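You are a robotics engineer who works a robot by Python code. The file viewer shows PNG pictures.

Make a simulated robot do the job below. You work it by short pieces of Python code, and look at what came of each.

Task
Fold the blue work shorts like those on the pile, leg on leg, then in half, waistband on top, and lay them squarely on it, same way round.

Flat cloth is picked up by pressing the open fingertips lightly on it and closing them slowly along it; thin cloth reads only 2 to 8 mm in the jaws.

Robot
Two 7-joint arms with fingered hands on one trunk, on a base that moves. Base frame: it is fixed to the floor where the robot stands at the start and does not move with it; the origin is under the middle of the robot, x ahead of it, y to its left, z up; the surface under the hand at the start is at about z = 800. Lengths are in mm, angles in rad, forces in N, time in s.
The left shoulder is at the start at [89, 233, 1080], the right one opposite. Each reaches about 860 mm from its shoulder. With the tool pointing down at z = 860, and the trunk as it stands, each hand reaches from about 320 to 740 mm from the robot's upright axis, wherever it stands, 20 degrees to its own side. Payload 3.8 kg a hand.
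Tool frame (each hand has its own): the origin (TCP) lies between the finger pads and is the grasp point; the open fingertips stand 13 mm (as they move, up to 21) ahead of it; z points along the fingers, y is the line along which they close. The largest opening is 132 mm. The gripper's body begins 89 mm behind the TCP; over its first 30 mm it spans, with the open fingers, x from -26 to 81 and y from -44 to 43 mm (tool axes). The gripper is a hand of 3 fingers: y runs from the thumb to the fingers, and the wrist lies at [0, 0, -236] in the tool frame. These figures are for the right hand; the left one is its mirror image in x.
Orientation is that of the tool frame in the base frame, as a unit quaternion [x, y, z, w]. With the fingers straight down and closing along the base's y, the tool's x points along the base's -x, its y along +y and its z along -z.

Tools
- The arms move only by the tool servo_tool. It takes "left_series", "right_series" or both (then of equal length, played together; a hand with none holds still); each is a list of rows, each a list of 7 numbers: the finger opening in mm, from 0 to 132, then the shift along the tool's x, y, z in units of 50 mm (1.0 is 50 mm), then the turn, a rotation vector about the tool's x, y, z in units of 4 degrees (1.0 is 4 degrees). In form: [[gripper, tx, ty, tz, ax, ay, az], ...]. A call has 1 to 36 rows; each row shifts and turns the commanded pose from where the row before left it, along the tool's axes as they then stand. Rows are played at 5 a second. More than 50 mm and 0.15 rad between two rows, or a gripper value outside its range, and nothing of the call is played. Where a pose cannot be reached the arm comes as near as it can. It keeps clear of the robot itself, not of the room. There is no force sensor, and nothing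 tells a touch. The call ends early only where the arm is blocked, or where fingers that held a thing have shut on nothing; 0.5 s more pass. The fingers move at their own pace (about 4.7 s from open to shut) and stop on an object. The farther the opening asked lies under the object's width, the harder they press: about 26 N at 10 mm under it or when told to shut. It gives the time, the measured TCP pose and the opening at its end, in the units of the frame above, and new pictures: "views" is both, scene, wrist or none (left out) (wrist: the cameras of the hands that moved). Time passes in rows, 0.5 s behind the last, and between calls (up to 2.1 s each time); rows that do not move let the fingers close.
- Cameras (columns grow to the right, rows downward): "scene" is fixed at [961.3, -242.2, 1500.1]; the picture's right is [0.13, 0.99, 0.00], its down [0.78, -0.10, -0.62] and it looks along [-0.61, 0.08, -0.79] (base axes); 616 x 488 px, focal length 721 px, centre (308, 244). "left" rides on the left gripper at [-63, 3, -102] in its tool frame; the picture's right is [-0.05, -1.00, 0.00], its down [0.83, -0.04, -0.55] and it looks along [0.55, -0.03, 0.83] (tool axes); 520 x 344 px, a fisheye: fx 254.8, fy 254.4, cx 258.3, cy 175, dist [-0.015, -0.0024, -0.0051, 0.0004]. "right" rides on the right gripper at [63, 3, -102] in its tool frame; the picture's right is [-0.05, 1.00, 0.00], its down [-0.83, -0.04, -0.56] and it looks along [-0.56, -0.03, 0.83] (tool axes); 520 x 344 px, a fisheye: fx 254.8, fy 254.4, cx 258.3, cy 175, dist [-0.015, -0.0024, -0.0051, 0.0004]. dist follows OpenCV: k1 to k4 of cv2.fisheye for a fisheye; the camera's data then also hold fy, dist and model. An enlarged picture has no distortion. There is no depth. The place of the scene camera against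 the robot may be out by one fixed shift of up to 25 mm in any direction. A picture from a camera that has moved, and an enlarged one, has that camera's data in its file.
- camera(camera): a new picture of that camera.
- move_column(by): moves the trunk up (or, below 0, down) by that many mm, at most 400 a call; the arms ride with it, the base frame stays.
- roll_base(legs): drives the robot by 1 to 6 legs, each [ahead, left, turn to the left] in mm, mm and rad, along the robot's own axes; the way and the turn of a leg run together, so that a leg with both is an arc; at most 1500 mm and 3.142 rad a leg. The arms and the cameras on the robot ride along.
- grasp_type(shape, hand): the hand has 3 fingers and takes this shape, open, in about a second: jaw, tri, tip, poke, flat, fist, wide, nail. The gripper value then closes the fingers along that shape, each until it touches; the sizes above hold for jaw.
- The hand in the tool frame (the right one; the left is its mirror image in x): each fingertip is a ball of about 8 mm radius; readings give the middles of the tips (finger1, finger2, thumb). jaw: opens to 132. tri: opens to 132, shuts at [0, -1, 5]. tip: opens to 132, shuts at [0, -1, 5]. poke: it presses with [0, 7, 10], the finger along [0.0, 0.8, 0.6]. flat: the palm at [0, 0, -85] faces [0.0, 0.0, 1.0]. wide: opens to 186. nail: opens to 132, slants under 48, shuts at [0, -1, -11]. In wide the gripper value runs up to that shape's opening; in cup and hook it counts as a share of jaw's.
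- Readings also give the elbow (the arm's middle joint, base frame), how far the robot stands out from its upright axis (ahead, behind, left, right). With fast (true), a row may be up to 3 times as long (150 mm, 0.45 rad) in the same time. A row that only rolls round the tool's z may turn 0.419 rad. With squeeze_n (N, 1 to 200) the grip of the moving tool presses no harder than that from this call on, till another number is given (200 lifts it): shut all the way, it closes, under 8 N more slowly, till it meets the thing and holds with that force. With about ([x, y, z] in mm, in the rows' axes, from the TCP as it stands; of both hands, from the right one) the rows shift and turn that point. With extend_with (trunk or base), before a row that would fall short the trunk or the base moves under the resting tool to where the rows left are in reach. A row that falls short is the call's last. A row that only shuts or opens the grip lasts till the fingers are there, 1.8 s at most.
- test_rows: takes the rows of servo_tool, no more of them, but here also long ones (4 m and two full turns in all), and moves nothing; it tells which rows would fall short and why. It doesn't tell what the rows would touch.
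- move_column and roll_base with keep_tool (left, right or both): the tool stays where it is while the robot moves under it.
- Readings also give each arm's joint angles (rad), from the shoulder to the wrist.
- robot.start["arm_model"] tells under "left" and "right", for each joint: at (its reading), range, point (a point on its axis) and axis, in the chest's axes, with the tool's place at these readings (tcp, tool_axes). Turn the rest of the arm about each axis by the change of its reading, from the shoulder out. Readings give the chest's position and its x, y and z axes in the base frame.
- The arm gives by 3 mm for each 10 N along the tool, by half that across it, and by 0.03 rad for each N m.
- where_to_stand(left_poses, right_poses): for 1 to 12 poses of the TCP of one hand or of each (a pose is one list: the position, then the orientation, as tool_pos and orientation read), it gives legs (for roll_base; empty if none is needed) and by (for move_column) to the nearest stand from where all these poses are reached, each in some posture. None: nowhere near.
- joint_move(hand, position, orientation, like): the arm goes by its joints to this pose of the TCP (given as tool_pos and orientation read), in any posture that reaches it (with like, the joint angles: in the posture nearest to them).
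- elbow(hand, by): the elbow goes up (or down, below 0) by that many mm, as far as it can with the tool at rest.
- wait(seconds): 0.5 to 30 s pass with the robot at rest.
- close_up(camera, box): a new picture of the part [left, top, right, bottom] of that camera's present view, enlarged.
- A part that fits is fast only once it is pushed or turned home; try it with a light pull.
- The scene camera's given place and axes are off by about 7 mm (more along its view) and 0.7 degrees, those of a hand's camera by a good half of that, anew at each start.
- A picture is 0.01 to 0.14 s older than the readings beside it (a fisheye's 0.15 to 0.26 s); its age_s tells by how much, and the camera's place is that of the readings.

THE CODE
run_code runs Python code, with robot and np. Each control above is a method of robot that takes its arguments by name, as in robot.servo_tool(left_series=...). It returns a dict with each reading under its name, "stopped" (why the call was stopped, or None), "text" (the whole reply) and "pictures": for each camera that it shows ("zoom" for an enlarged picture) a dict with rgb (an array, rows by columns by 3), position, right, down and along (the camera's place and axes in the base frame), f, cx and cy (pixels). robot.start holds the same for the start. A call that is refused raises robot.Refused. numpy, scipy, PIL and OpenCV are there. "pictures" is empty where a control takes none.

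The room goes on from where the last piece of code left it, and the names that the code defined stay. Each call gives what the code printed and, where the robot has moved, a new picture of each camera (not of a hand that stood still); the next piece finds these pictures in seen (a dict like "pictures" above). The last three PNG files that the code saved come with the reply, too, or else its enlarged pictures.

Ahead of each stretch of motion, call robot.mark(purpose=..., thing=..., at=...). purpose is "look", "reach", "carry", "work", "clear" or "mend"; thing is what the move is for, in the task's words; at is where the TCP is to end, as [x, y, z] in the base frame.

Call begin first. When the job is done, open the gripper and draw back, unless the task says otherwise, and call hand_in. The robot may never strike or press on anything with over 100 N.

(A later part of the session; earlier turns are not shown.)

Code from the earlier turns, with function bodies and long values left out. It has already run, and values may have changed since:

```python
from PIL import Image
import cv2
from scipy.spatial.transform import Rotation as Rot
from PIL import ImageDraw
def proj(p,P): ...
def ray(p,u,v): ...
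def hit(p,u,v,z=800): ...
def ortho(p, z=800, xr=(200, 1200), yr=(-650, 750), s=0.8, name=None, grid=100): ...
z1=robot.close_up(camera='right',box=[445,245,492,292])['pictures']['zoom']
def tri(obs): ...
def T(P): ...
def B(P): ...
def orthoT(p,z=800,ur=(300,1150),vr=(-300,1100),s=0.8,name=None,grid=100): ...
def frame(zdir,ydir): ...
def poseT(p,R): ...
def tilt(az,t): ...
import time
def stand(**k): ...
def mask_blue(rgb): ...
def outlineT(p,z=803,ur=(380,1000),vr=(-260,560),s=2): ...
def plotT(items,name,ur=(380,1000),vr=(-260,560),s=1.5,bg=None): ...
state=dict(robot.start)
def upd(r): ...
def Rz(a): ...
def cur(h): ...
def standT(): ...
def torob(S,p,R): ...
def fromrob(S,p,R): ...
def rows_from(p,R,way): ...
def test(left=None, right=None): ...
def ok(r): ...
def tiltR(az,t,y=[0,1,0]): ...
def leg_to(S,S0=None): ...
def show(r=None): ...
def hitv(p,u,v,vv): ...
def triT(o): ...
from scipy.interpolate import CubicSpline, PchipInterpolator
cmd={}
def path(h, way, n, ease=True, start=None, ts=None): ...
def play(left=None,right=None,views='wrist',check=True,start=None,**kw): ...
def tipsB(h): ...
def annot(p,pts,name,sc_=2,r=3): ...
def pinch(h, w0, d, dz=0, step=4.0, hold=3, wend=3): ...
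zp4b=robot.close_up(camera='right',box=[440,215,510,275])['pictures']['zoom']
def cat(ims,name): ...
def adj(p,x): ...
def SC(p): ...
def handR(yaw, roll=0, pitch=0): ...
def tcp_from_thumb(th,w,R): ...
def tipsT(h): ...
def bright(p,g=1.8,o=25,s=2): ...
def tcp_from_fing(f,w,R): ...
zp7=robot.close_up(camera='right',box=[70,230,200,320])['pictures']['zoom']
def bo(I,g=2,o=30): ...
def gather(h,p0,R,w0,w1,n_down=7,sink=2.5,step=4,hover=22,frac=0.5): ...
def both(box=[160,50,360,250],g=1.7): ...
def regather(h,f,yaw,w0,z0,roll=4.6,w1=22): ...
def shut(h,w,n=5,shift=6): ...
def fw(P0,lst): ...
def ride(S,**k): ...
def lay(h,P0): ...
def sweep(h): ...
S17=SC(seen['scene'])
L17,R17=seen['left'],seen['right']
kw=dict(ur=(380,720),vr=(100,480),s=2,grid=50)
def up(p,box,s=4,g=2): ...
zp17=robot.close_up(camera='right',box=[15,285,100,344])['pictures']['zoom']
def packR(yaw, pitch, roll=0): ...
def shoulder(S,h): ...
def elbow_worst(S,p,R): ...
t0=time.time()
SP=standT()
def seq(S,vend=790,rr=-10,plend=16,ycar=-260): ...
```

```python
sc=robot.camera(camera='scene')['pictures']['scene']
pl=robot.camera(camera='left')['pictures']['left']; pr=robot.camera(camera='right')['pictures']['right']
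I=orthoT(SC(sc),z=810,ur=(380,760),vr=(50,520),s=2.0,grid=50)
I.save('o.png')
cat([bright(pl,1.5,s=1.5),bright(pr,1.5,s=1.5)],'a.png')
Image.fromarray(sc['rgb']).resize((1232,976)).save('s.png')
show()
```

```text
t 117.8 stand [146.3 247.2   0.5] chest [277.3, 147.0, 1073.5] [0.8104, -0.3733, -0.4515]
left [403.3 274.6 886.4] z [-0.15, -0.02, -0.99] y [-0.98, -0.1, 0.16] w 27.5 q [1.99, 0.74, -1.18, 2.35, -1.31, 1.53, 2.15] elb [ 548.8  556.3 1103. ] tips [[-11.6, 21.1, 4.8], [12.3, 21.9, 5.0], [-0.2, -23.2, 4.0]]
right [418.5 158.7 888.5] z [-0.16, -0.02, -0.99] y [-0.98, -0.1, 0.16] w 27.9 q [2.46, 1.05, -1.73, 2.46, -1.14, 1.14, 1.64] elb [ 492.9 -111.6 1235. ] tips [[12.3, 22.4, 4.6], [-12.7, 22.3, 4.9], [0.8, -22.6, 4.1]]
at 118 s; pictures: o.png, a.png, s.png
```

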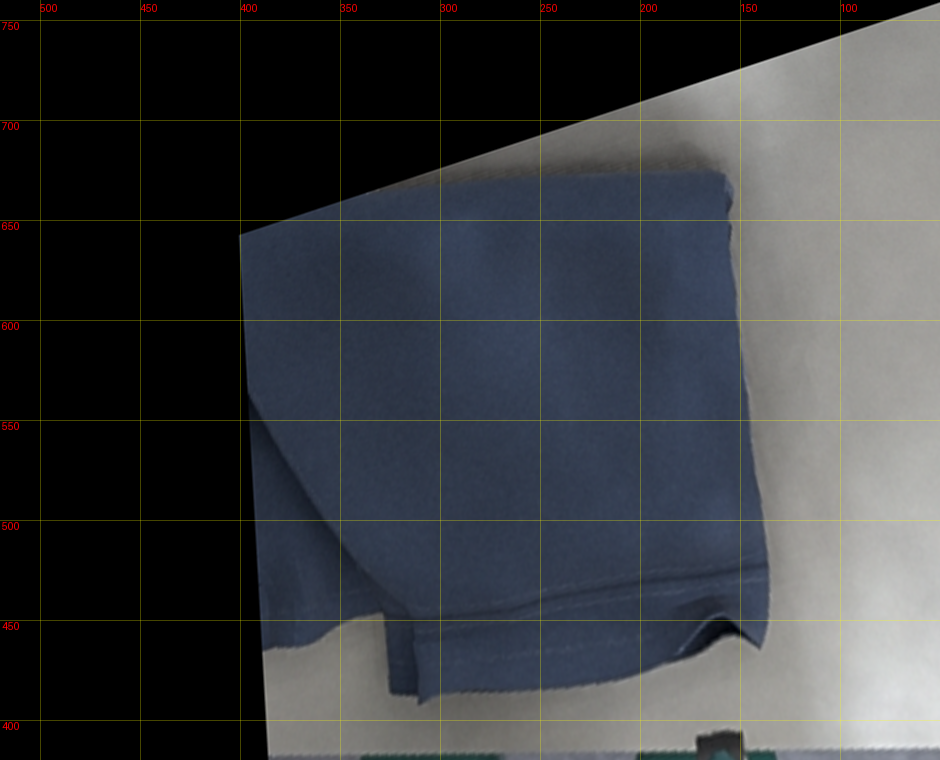

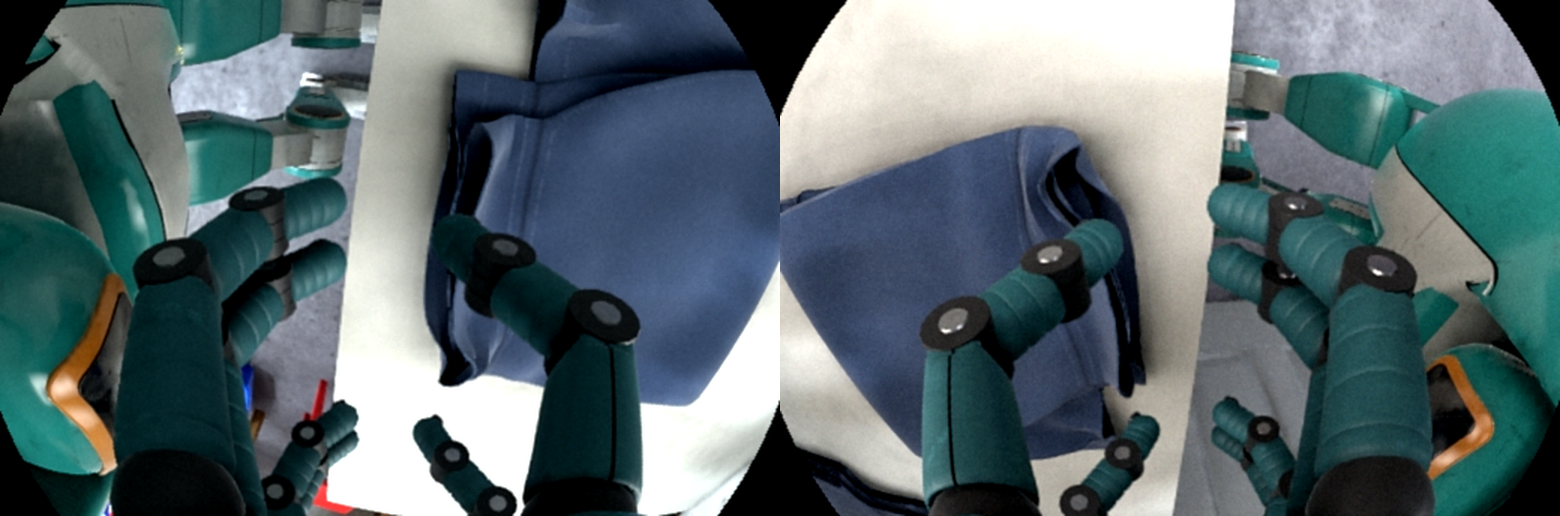

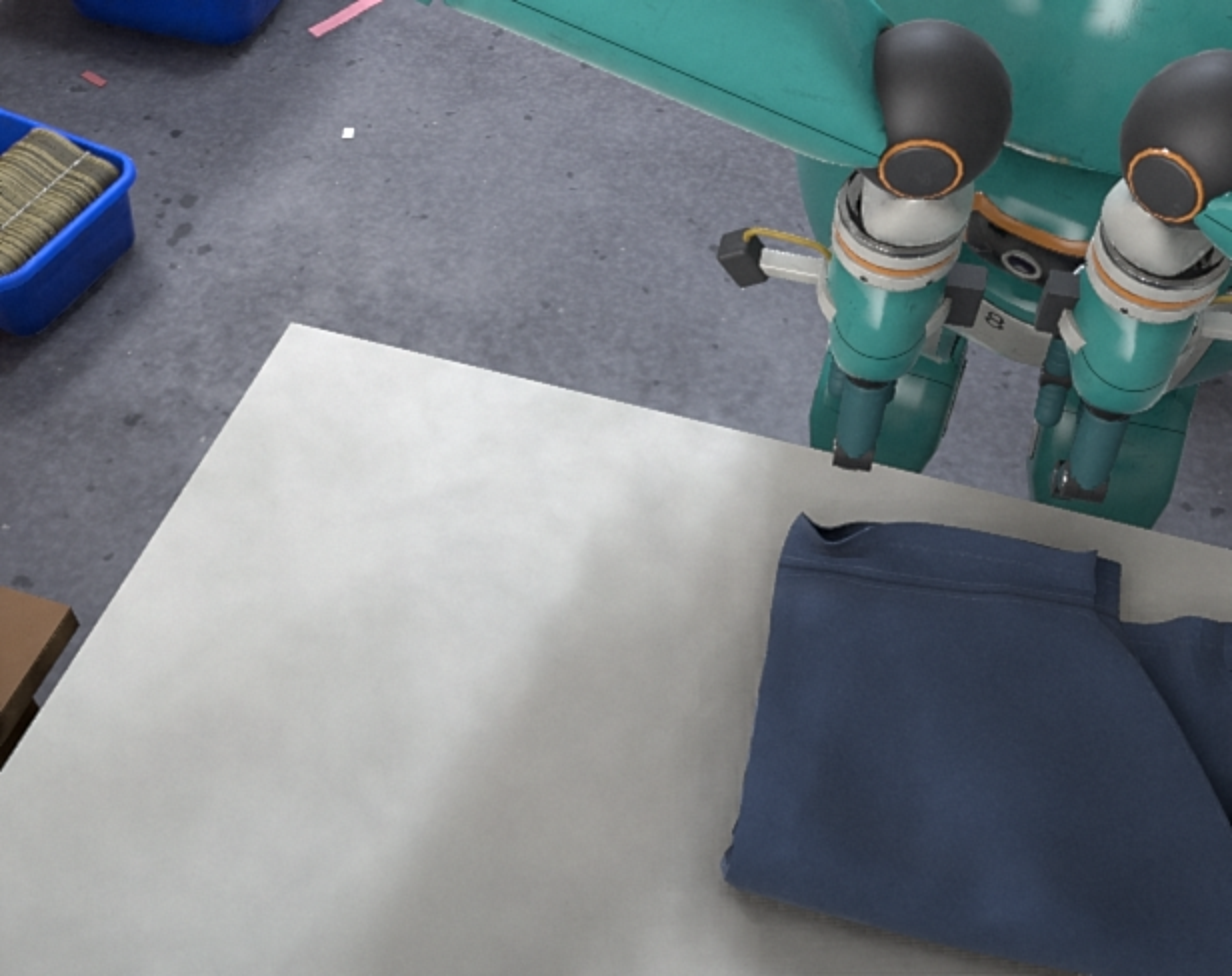

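```python
Rl=packR(94,22,10); Rr_=packR(92,28,10)
pL=np.array([648,385,872.]); pR=np.array([657,198,872.])
print(Rl.round(2),Rr_.round(2))
robot.mark(purpose='reach',thing='folded blue work shorts (fold edge)',at=B([648,385,818]).tolist())
Lw=path('left',[(44,[520,335,892],packR(95,11,10)),(56,pL,Rl)],12,start=cmd['left'])
Rw=path('right',[(44,[535,176,892],packR(94,14,10)),(56,pR,Rr_)],12,start=cmd['right'])
r=play(Lw,Rw,start=dict(cmd),views='both')
print(tipsT('left'),tipsT('right'))
```

```text
[[ 0.1 -1.  -0.1]
 [-0.9 -0.1 -0.4]
 [ 0.4  0.2 -0.9]] [[ 0.1 -1.  -0.1]
 [-0.9 -0.  -0.5]
 [ 0.5  0.2 -0.9]]
left err [-0.2  0.5 -0.4]
right err [ 0.5  0.4 -0.3]
t 120.9 stand [146.3 247.2   0.5] chest [277.1, 147.0, 1073.4] [0.8104, -0.3733, -0.4515]
left [647.8 385.5 871.6] z [-0.13, -0.38, -0.91] y [-0.98, -0.07, 0.17] w 55.8 q [1.65, 1.16, -1.01, 1.73, -1.26, 1.43, 1.03] elb [ 479.4  697.1 1061.2] tips [[-11.7, 35.9, 5.4], [12.3, 35.8, 5.2], [0.3, -36.9, 4.3]]
right [657.5 198.4 871.7] z [-0.14, -0.47, -0.87] y [-0.98, -0.04, 0.17] w 55.8 q [2.35, 0.45, -1.88, 1.24, -1.14, 1.7, 1.05] elb [ 544.4   66.2 1172.9] tips [[12.1, 36.0, 5.1], [-12.4, 35.4, 5.4], [0.1, -37.8, 4.6]]
[[610.3 391.7 868.6]
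 [613.6 369.7 877.6]
 [683.5 386.2 861.4]] [[622.8 184.  879.1]
 [620.6 205.5 867.5]
 [694.1 197.5 861.2]]
at 121 s; pictures: scene, right, left
```

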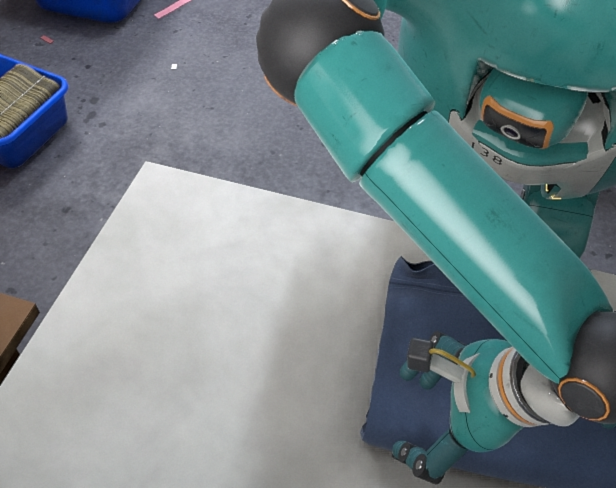

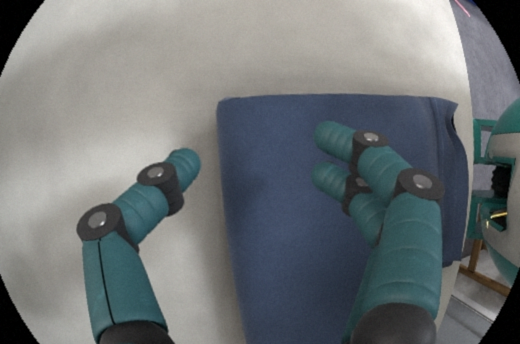

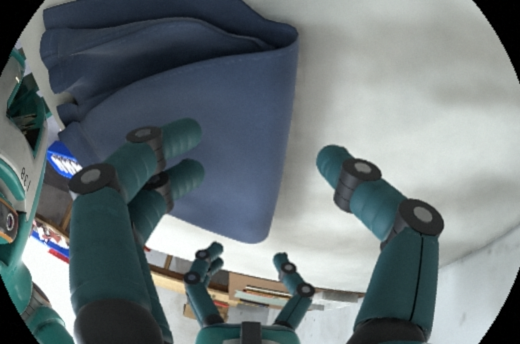

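```python
pl=seen['left']; pr=seen['right']
a=orthoT(pl,z=810,ur=(560,740),vr=(120,500),s=2.5,grid=20)
b=orthoT(pr,z=810,ur=(560,740),vr=(120,500),s=2.5,grid=20)
W=Image.new('RGB',(a.width,a.height*2)); W.paste(a,(0,0)); W.paste(b,(0,a.height)); W.save('o.png')
z=robot.close_up(camera='left',box=[130,0,330,140])['pictures']['zoom']
bright(z,1.5,s=2).save('z.png') if hasattr(bright(z,1.5,s=2),'save') else None
```

```text
at 121 s; pictures: o.png, z.png
```

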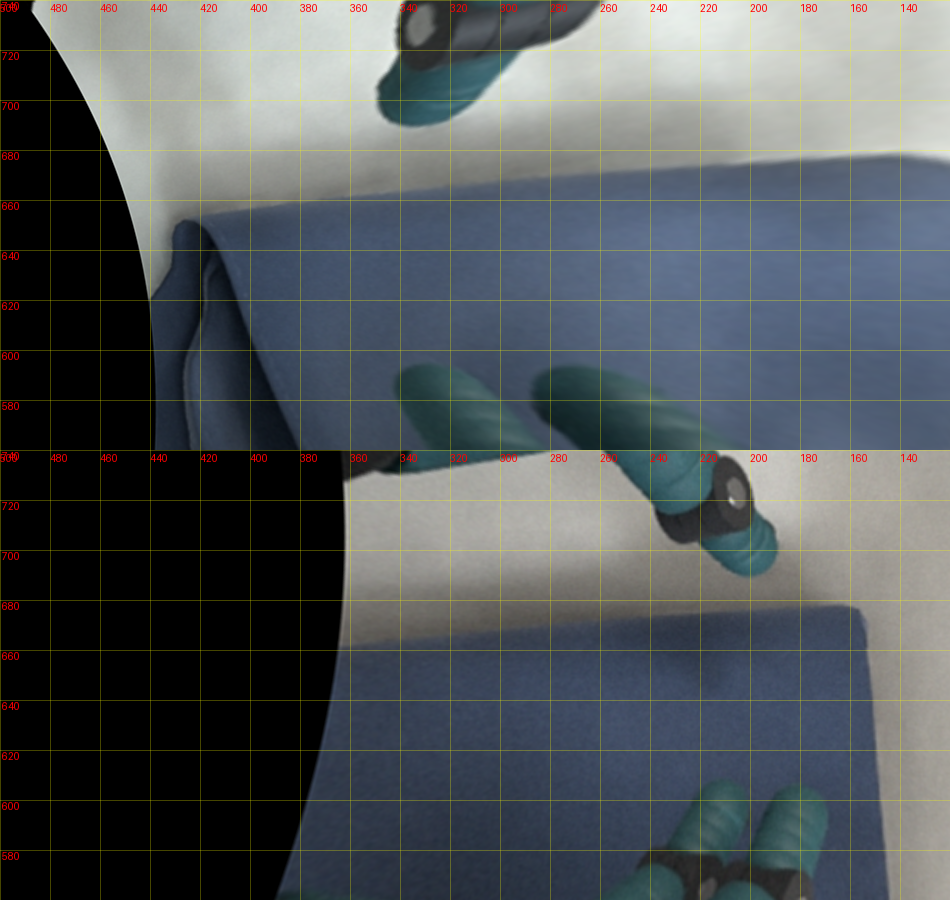

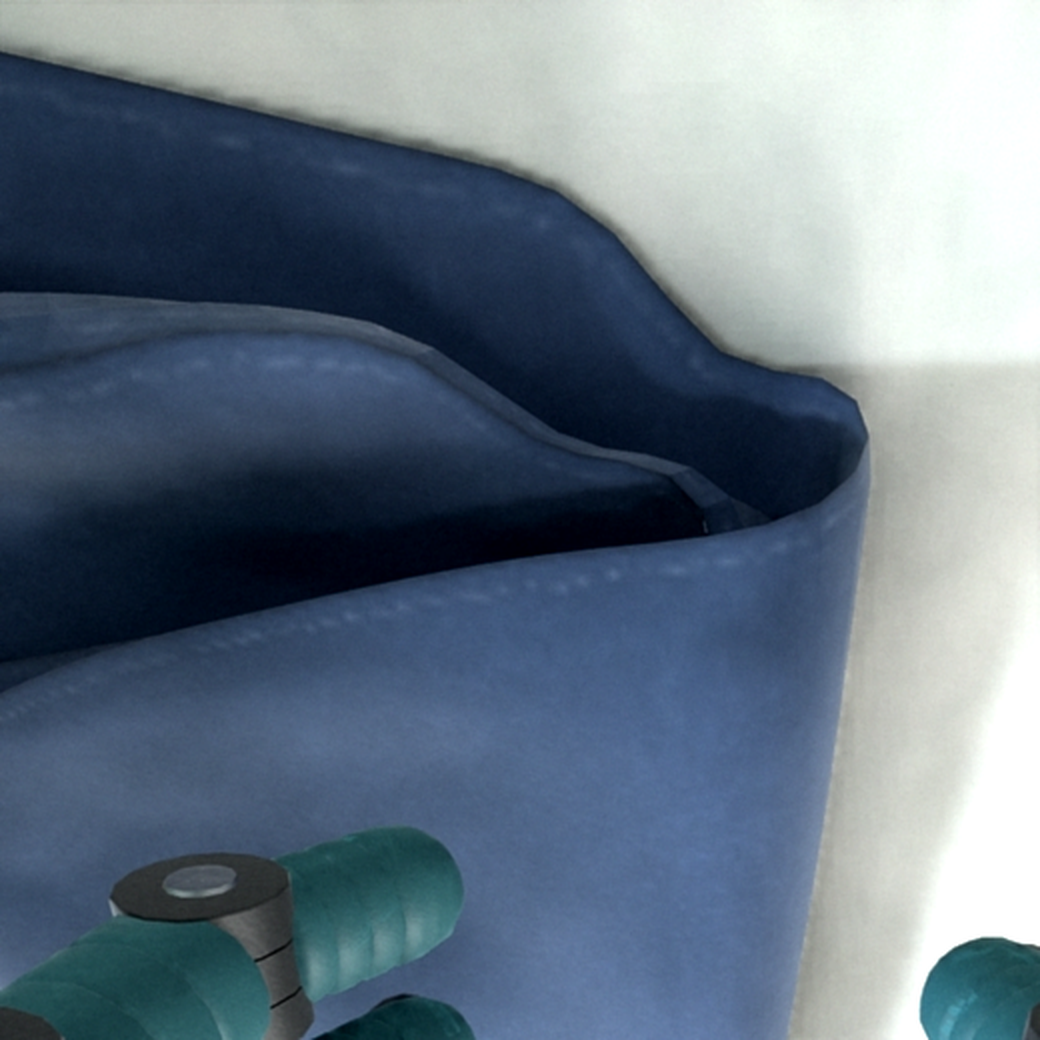

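```python
XF={'left':-11.8,'right':-12.4}; PIT={'left':22,'right':28}
def pose_f(h,f,w,roll,yaw=95,pitch=None):
    R=packR(yaw,PIT[h] if pitch is None else pitch,roll)
    return np.asarray(f,float)-R@[XF[h],w/2+8,5.2],R
def thumb_of(p,R,w): return p+R@[0,-(w/2+9.3),4.4]
def roll_for(h,w,diff):
    best=None
    for ro in np.arange(0,25,0.1):
        p,R=pose_f(h,[0,0,0],w,ro); e=abs(thumb_of(p,R,w)[2]+diff)
        if best is None or e<best[0]: best=(e,ro)
    return best[1]
TH0={'left':np.array([672.5,378,805.2]),'right':np.array([689.5,199,806.6])}
F0={}; Wd={}
for h in TH0:
    ro=roll_for(h,56,6.0); p,R=pose_f(h,[0,0,0],56,ro); F0[h]=TH0[h]-thumb_of(p,R,56)
    p0,R0_=pose_f(h,F0[h],56,ro)
    W=path(h,[(56,p0+[0,0,22],R0_),(56,p0,R0_)],7,start=cmd[h])+[(56,p0,R0_)]
    for w in np.arange(52,27.9,-4):
        ro=roll_for(h,w,5.5); p,R=pose_f(h,F0[h]+[0,0,-1.5*min(1,(56-w)/12)],w,ro); W.append((w,p,R))
    Wd[h]=W; print(h,F0[h],p0,ro,W[-1][1],thumb_of(W[-1][1],W[-1][2],28))
r=play(Wd['left'],Wd['right'],start=dict(cmd),views='both',squeeze_n=15)
print(tipsT('left'),tipsT('right'))
both([150,60,390,260])
```

```text
left [598.6 382.2 811.2] [636.2 376.5 814.9] 13.4 [622.9 375.3 813.6] [644.6 375.6 804.2]
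right [615.5 203.1 812.6] [653.4 197.9 816.8] 15.100000000000001 [640.1 196.8 815.5] [661.7 196.6 805.6]
left err [ 0.6 -0.4  3.5]
right err [0.5 1.6 3.2]
t 124.3 stand [146.3 247.2   0.5] chest [276.6, 147.3, 1073.5] [0.8106, -0.3733, -0.4511]
left [623.4 375.  817.1] z [-0.18, -0.39, -0.9] y [-0.97, -0.08, 0.23] w 26.2 q [1.56, 1.13, -1.04, 1.78, -1.3, 1.35, 1.06] elb [ 476.   697.8 1034.1] tips [[-12.1, 20.1, 3.8], [12.2, 17.0, 2.9], [0.5, -15.8, 2.0]]
right [640.6 198.4 818.7] z [-0.19, -0.49, -0.85] y [-0.96, -0.09, 0.26] w 26.9 q [2.26, 0.4, -1.92, 1.22, -1.14, 1.66, 1.0] elb [ 550.9   75.9 1139.9] tips [[11.9, 17.9, 4.2], [-12.9, 22.1, 4.6], [0.6, -18.8, 3.0]]
[[601.2 382.9 813.9]
 [608.4 361.2 822.9]
 [638.4 375.  811.8]] [[625.1 184.4 825.2]
 [615.9 205.4 814.8]
 [658.2 198.1 811.4]]
at 124 s; pictures: scene, right, left, a.png
```

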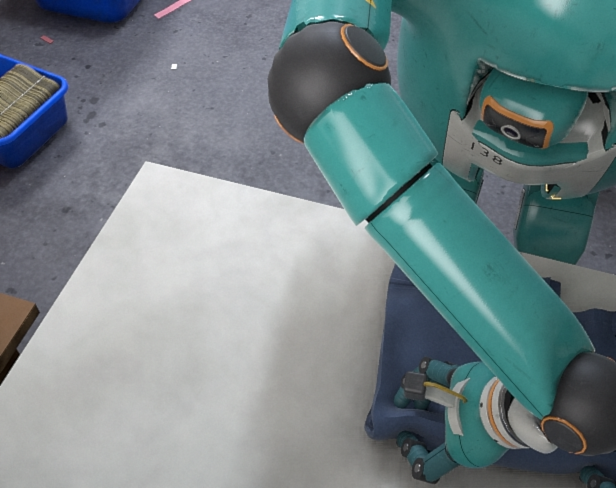

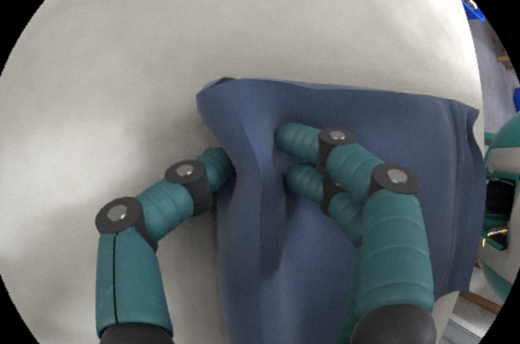

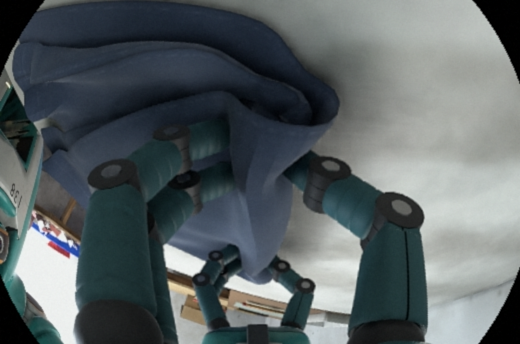

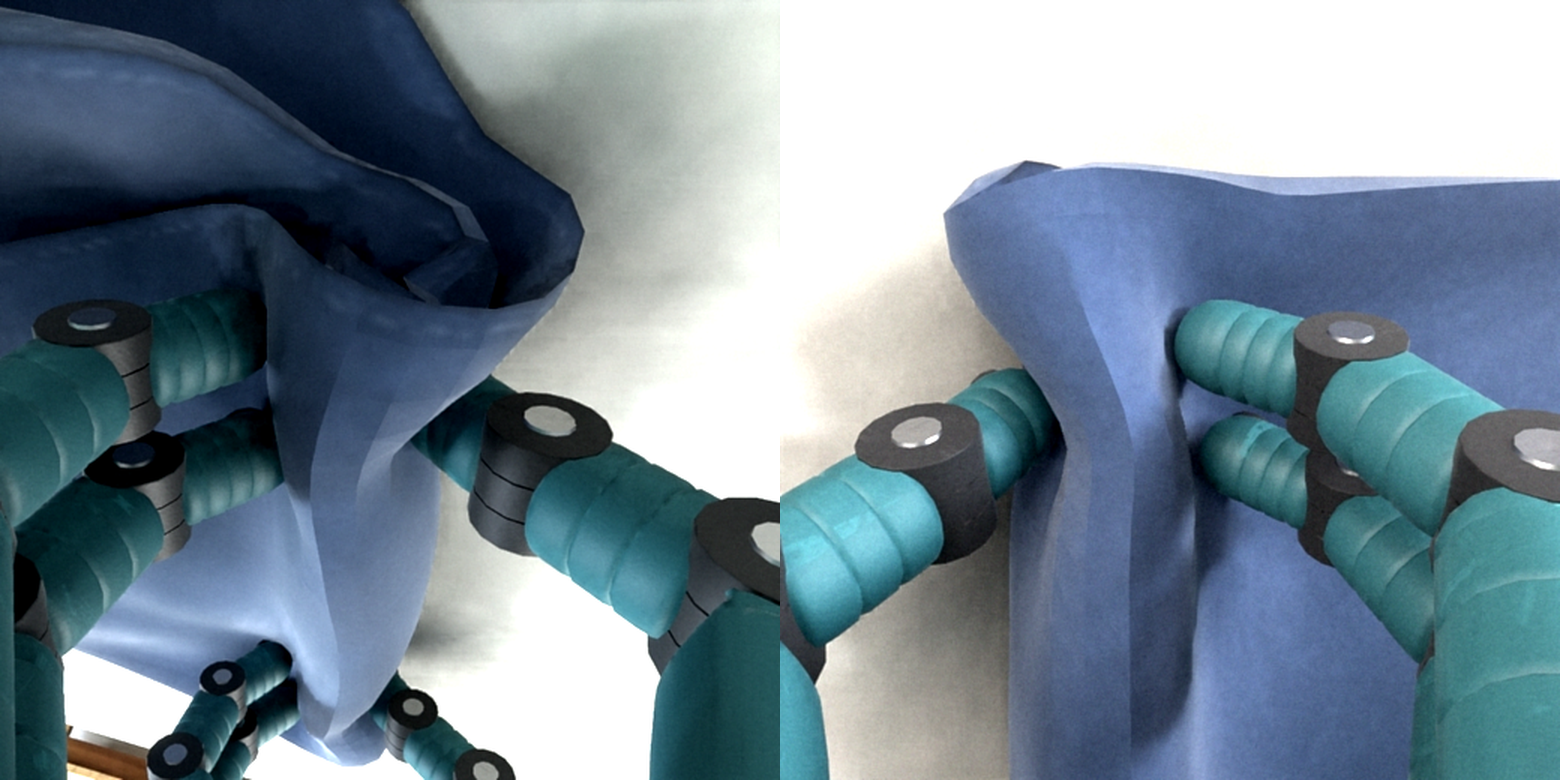

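```python
r=play(shut('left',28,n=5,shift=7),shut('right',28,n=5,shift=7),start=dict(cmd),views='both',squeeze_n=15)
print(tipsT('left'),tipsT('right'))
both([150,60,390,260])
```

```text
left err [ 0.8 -1.1  4.1]
right err [0.7 1.7 3.9]
t 125.9 stand [146.3 247.1   0.5] chest [276.5, 147.3, 1073.5] [0.8106, -0.3734, -0.4511]
left [616.8 373.7 818.2] z [-0.18, -0.4, -0.9] y [-0.97, -0.08, 0.23] w 18.4 q [1.55, 1.14, -1.04, 1.81, -1.3, 1.34, 1.08] elb [ 473.5  700.9 1034.9] tips [[-11.8, 14.1, 2.9], [12.3, 13.4, 4.4], [-0.2, -12.1, 0.8]]
right [634.  197.8 819.9] z [-0.19, -0.49, -0.85] y [-0.96, -0.09, 0.26] w 17.7 q [2.27, 0.41, -1.92, 1.26, -1.14, 1.66, 1.02] elb [ 550.4   72.4 1143. ] tips [[12.1, 12.2, 2.1], [-11.9, 16.1, 4.1], [0.3, -9.7, 1.1]]
[[600.7 382.1 814.5]
 [605.1 359.5 821.8]
 [628.4 374.5 814.6]] [[624.4 185.2 826.8]
 [615.4 204.8 815.3]
 [643.2 197.9 816.5]]
at 126 s; pictures: scene, right, left, a.png
```

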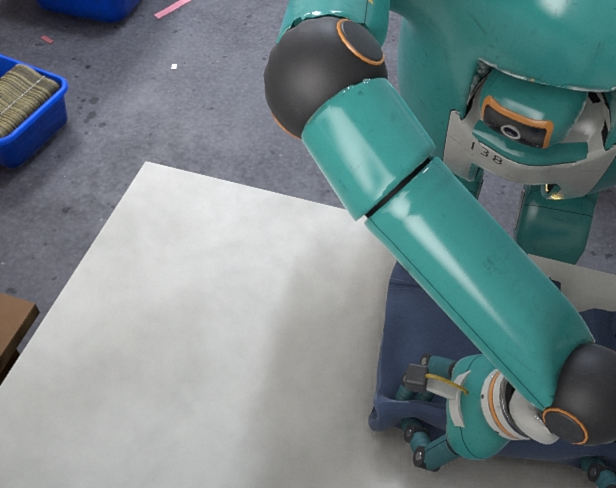

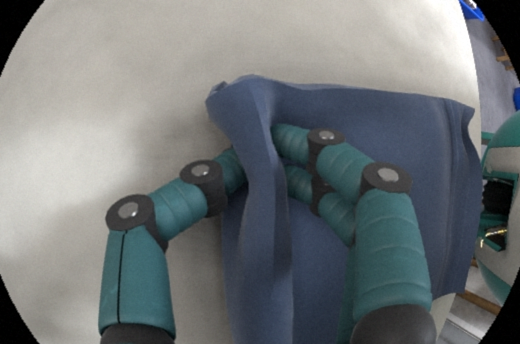

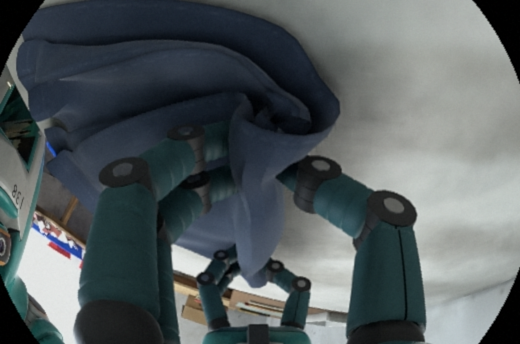

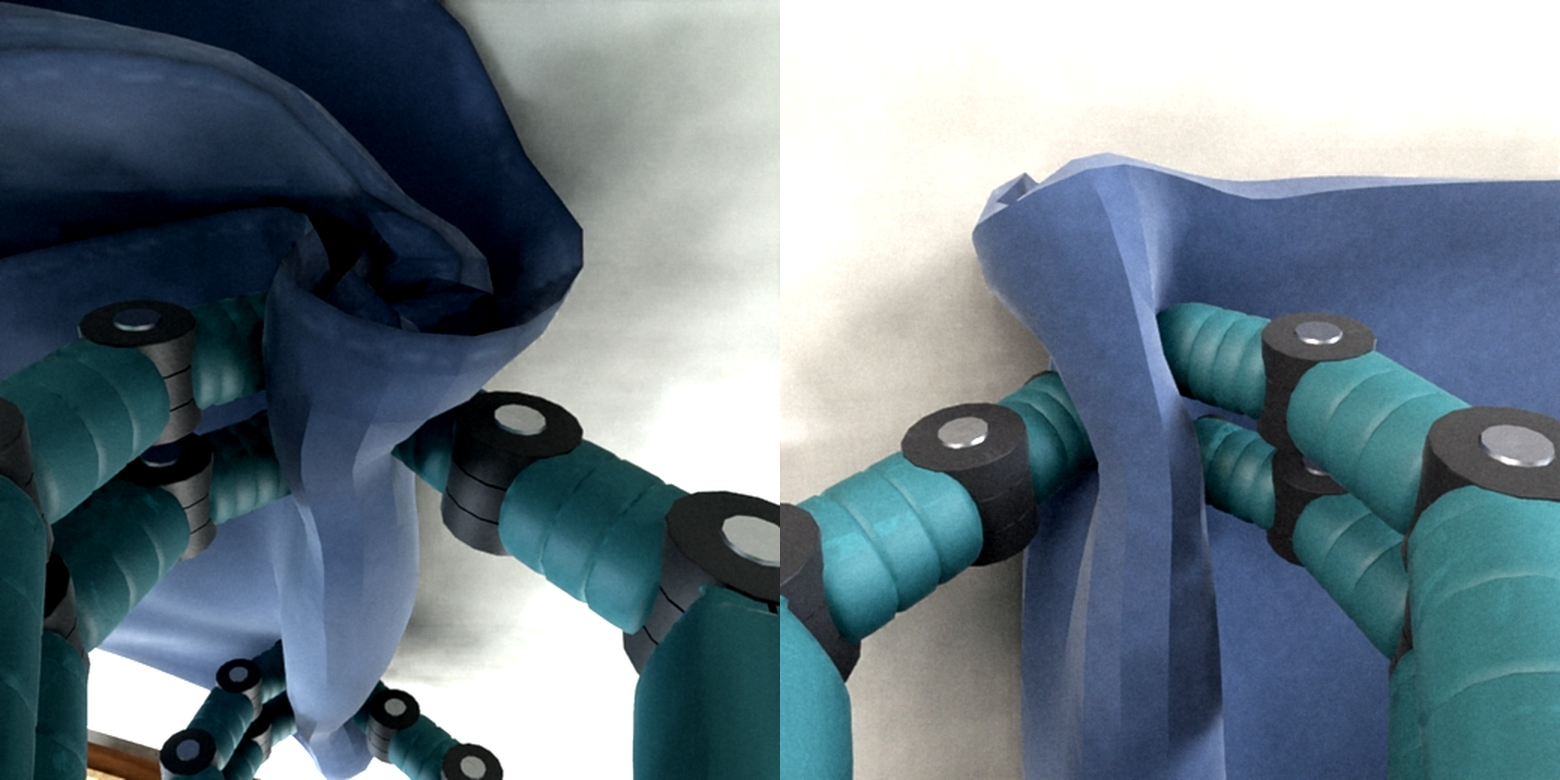

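```python
span=np.linalg.norm((cmd['left'][0]-cmd['right'][0])[:2]); print(span)
def pair(M,psi,pl_,pr_,rl=5,rr=5,dz=0,s=None):
    s=span if s is None else s
    d=np.array([-np.sin(np.radians(psi)),np.cos(np.radians(psi)),0]); M=np.asarray(M,float)
    return (M+d*s/2,packR(psi+90,pl_,rl)),(M-d*s/2+[0,0,dz],packR(psi+90,pr_,rr))
def pair_path(keys,n,ts=None,g=0,ease=True):
    # keys: list of [Mx,My,Mz,psi,pl,pr,rl,rr,dz], the first being the present one
    K=np.array(keys,float)
    if ts is None:
        d=np.linalg.norm(np.diff(K[:,:3],axis=0),axis=1)+1.5*np.abs(np.diff(K[:,3])); ts=np.r_[0,np.cumsum(d)]/d.sum()
    s=np.arange(1,n+1)/n
    if ease: s=0.4*s+0.6*(3*s**2-2*s**3)
    Q=PchipInterpolator(ts,K)(np.clip(s,0,1)); Lw=[];Rw=[]
    for q in Q:
        a,b=pair(q[:3],*q[3:]); Lw.append((g,)+a); Rw.append((g,)+b)
    return Lw,Rw
M0=(cmd['left'][0]+cmd['right'][0])/2; dd=cmd['left'][0]-cmd['right'][0]; psi0=np.degrees(np.arctan2(-dd[0],dd[1])); print(M0,psi0,dd)
K0=[M0[0],M0[1],cmd['left'][0][2],psi0,22,28,13.4,15.1,-dd[2]]
K1=[615,283,915,7,23,29,8,8,1.5]
robot.mark(purpose='carry',thing='folded blue work shorts',at=B([812,780,865]).tolist())
Lw,Rw=pair_path([K0,K1],9)
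r=play(Lw,Rw,start=dict(cmd),views='both')
both([120,30,420,300])
```

```text
179.39106892299117
[624.7 285.4 815. ] 5.540302444215704 [-17.3 178.6  -1.9]
left err [ 0.  -0.4 -0.4]
right err [ 0.8  1.2 -0.2]
t 128.3 stand [146.3 247.1   0.5] chest [277.5, 146.9, 1073.0] [0.81, -0.3731, -0.4524]
left [604.1 371.7 914.6] z [-0.08, -0.4, -0.91] y [-0.98, -0.12, 0.14] w 11.6 q [1.7, 1.26, -0.96, 1.96, -1.23, 1.38, 1.24] elb [ 463.4  715.1 1085.8] tips [[-13.0, 12.3, 4.1], [12.2, 12.2, 4.5], [0.1, -12.2, 2.1]]
right [626.8 195.2 916.3] z [-0.06, -0.5, -0.87] y [-0.98, -0.12, 0.14] w 9.9 q [2.46, 0.52, -1.86, 1.46, -1.13, 1.71, 1.12] elb [ 531.8   50.3 1215.2] tips [[11.7, 10.6, 5.8], [-12.2, 11.6, 5.6], [0.0, -11.7, 2.7]]
at 128 s; pictures: scene, right, left, a.png
```

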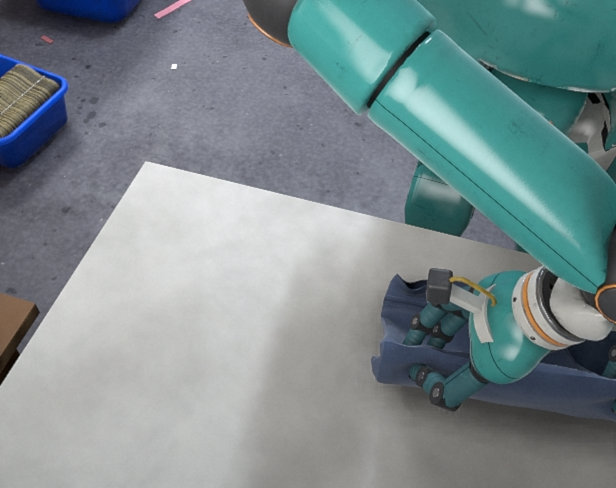

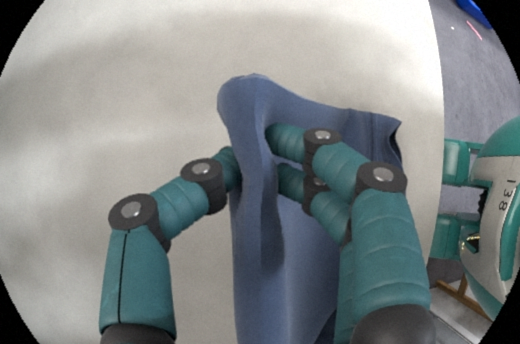

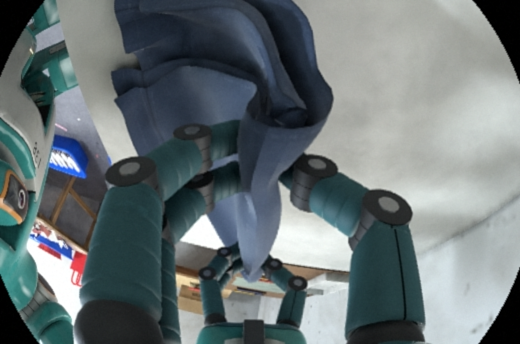

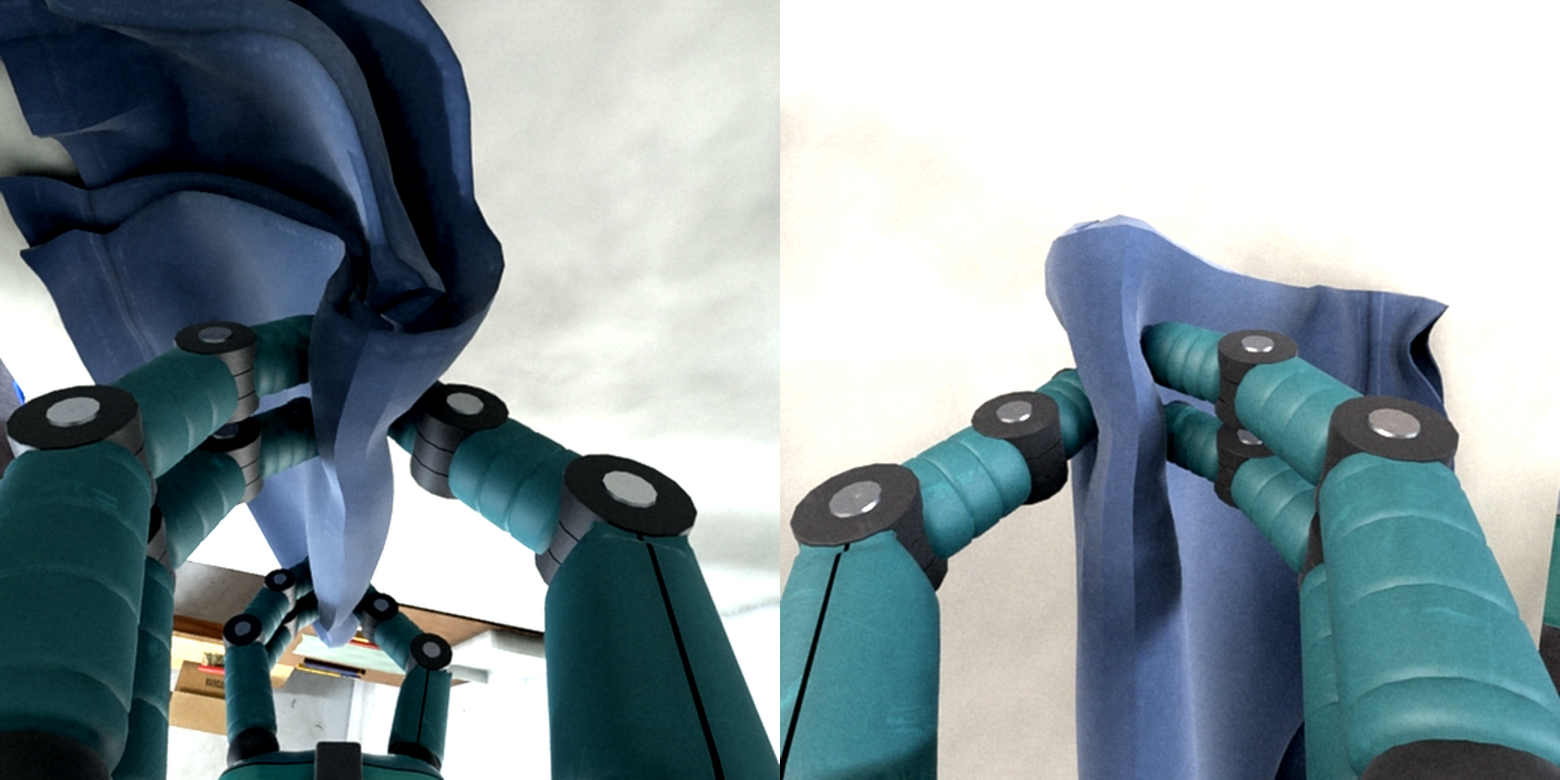

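```python
Mc=fromrob(SP,np.array([542.5,-192.5,1110]),np.eye(3))[0]; print(Mc)
K2=[625,250,1030,14,24,30,5,5,1]
K3=[Mc[0],Mc[1],1110,47,26,32,3,3,0]
Lw,Rw=pair_path([K1,K2,K3],24)
r=play(Lw,Rw,start=dict(cmd),views='both')
```

```text
[ 690.5   59.6 1110. ]
left err [ 1.5 -0.5 -0.8]
right err [ 0.1  0.3 -0.2]
t 133.6 stand [146.3 247.1   0.5] chest [277.3, 146.9, 1073.6] [0.8104, -0.3733, -0.4515]
left [ 626.3  120.2 1109.2] z [0.29, -0.33, -0.9] y [-0.68, -0.73, 0.06] w 11.6 q [2.42, 0.61, -1.12, 1.52, -1.44, 1.49, 2.35] elb [ 525.4  481.3 1227.1] tips [[-11.6, 10.1, 4.1], [12.2, 12.2, 4.5], [0.1, -12.2, 2.1]]
right [ 756.1   -1.3 1109.8] z [0.36, -0.39, -0.85] y [-0.68, -0.73, 0.05] w 7.5 q [2.67, 1.1, -1.83, 1.5, -1.52, 1.68, -0.02] elb [ 460.5 -117.8 1278.9] tips [[12.2, 10.5, 4.9], [-12.5, 10.9, 5.1], [0.0, -11.7, 2.7]]
at 134 s; pictures: scene, right, left
```

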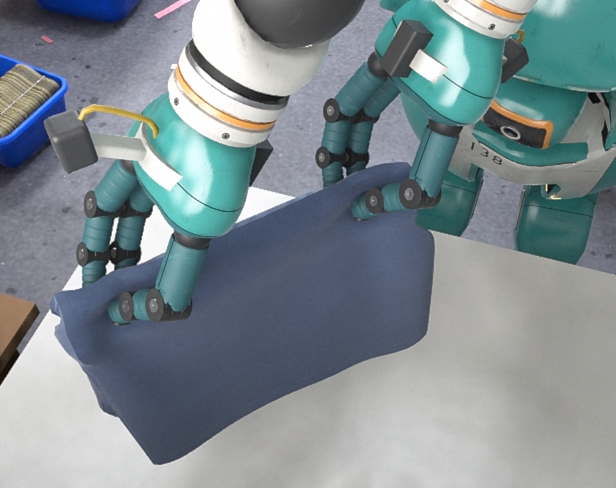

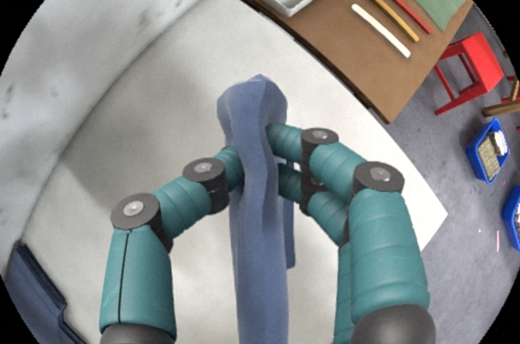

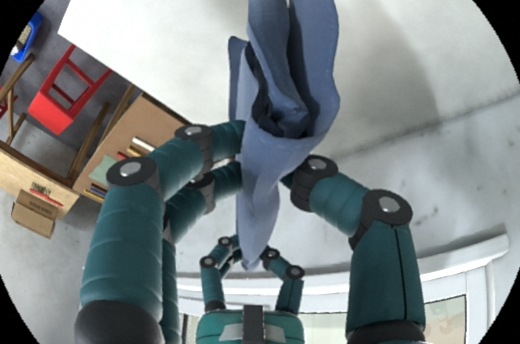

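```python
sc=SC(seen['scene']); 
pLc,pRc=cur('left')[0],cur('right')[0]
d=(pLc-pRc); d[2]=0; d/=np.linalg.norm(d); nrm=np.array([d[1],-d[0],0])
# picture of the hanging plane: columns along the fold (from the right pinch), rows down
def plane_img(p,off=8,s=2.2,ar=(-90,280),zr=(-290,60)):
    A=ar[0]+(np.arange(int((ar[1]-ar[0])*s))+.5)/s; Zz=zr[1]-(np.arange(int((zr[1]-zr[0])*s))+.5)/s
    AA,ZZ=np.meshgrid(A,Zz); P=pRc+AA[...,None]*d+off*nrm+ZZ[...,None]*np.array([0,0,1.])
    uv=proj(p,B(P)).astype(np.float32); I=Image.fromarray(cv2.remap(p['rgb'],uv[...,0],uv[...,1],cv2.INTER_CUBIC)); dr=ImageDraw.Draw(I,'RGBA')
    for a in range(-50,ar[1],50): c=(a-ar[0])*s; dr.line([(c,0),(c,I.height)],fill=(255,255,0,70)); dr.text((c,2),str(a),fill=(255,0,0,255))
    for z in range(-250,zr[1],50): c=(zr[1]-z)*s; dr.line([(0,c),(I.width,c)],fill=(255,255,0,70)); dr.text((2,c),str(z),fill=(255,0,0,255))
    return I
plane_img(sc).save('o.png')
Sn=standT()
for S in [(240,425,42),(240,410,42),(245,405,42),(240,412,40),(245,400,44)]:
    e=fromrob(S,*torob(Sn,T(state['left_elbow']),np.eye(3)))[0]
    M=fromrob(S,*torob(Sn,(pLc+pRc)/2,np.eye(3)))[0]
    Ls=[];Rs=[]
    for q in ([903,545,1095,90,30,33,0,0,0],[903,660,985,90,24,34,0,-5,0],[903,800,865,90,16,35,0,-10,0]):
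        a,b=pair(q[:3],*q[3:]); Ls.append((S,)+a); Rs.append((S,)+b)
    t=test(Ls,Rs)['text']
    print(S,'elbow',e,'M',M,[round(elbow_worst(S,x[1],x[2])) for x in Ls],t[:400])
```

```text
(240, 425, 42) elbow [ 368.9  851.6 1227.1] M [ 772.5  645.4 1109.5] [686, 773, 778] every row is in reach
left fingertips at the last pose, as now bent (base frame): [[795.0, -209.0, 859.0], [804.0, -231.0, 866.0], [821.0, -210.0, 863.0]]
right fingertips at the last pose, as now bent (base frame): [[877.0, -396.0, 866.0], [871.0, -377.0, 852.0], [893.0, -377.0, 865.0]]
(240, 410, 42) elbow [ 368.9  836.6 1227.1] M [ 772.5  630.4 1109.5] [683, 765, 757] every row is in reach
left fingertips at the last pose, as now bent (base frame): [[809.0, -203.0, 859.0], [817.0, -225.0, 866.0], [835.0, -205.0, 863.0]]
right fingertips at the last pose, as now bent (base frame): [[891.0, -390.0, 866.0], [884.0, -371.0, 852.0], [906.0, -371.0, 865.0]]
(245, 405, 42) elbow [ 373.9  831.6 1227.1] M [ 777.5  625.4 1109.5] [689, 769, 767] every row is in reach
left fingertips at the last pose, as now bent (base frame): [[812.0, -197.0, 859.0], [820.0, -218.0, 866.0], [837.0, -198.0, 863.0]]
right fingertips at the last pose, as now bent (base frame): [[894.0, -383.0, 866.0], [887.0, -365.0, 852.0], [909.0, -364.0, 865.0]]
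(240, 412, 40) elbow [ 383.7  833.9 1227.1] M [ 779.9  613.7 1109.5] [695, 777, 788] every row is in reach
left fingertips at the last pose, as now bent (base frame): [[820.0, -184.0, 859.0], [829.0, -205.0, 866.0], [845.0, -184.0, 863.0]]
right fingertips at the last pose, as now bent (base frame): [[908.0, -367.0, 866.0], [901.0, -349.0, 852.0], [923.0, -348.0, 865.0]]
(245, 400, 44) elbow [ 358.9  830.9 1227.1] M [ 769.5  638.8 1109.5] [676, 754, 718] every row is in reach
left fingertips at the last pose, as now bent (base frame): [[803.0, -215.0, 859.0], [811.0, -237.0, 866.0], [829.0, -217.0, 863.0]]
right fingertips at the last pose, as now bent (base frame): [[879.0, -404.0, 866.0], [873.0, -385.0, 852.0], [895.0, -386.0, 865.0]]
at 135 s; pictures: scene, o.png
```

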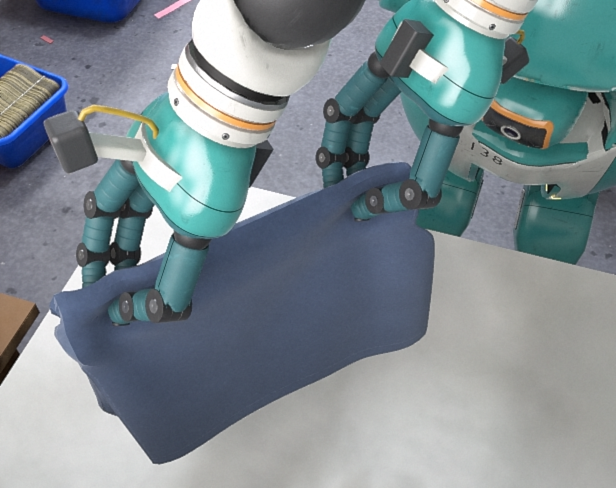

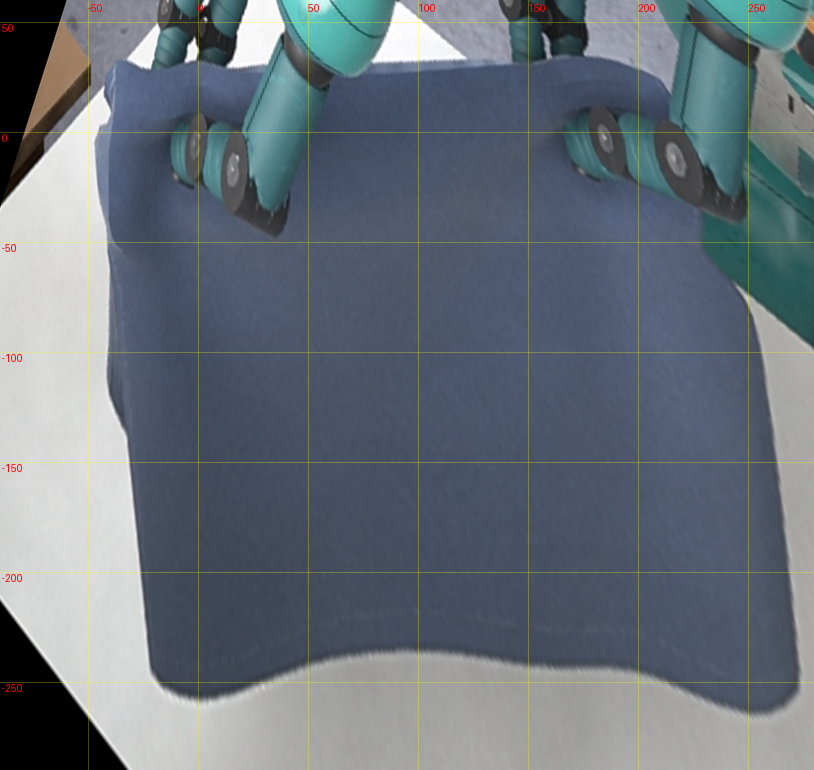

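```python
S5=(243,407,42)
print(leg_to(S5))
r=ride(S5)
pl=robot.camera(camera='left')['pictures']['left']; pr=robot.camera(camera='right')['pictures']['right']
cat([bright(pl,1.3,s=1.5),bright(pr,1.3,s=1.5)],'a.png')
```

```text
[151.3874585841405, 116.48754140849893, 0.7239606435870417]
t 137.6 stand [244.4 408.8  41.8] chest [434.5, 279.8, 1073.5] [0.8538, 0.2594, -0.4514]
left [ 688.3  631.3 1109.6] z [0.44, -0.06, -0.9] y [-0.02, -1.0, 0.05] w 11.6 q [2.42, 0.61, -1.12, 1.52, -1.44, 1.49, 2.36] elb [ 372.6  833.8 1227.1] tips [[-11.6, 10.1, 4.1], [12.4, 10.8, 3.6], [0.1, -12.2, 2.1]]
right [ 866.2  626.5 1110. ] z [0.53, -0.06, -0.85] y [-0.02, -1.0, 0.05] w 7.5 q [2.67, 1.1, -1.83, 1.49, -1.52, 1.68, -0.02] elb [ 722.5  343.7 1278.9] tips [[12.2, 10.5, 4.9], [-12.5, 10.9, 5.1], [0.0, -11.7, 2.7]]
at 138 s; pictures: scene, right, left, a.png
```

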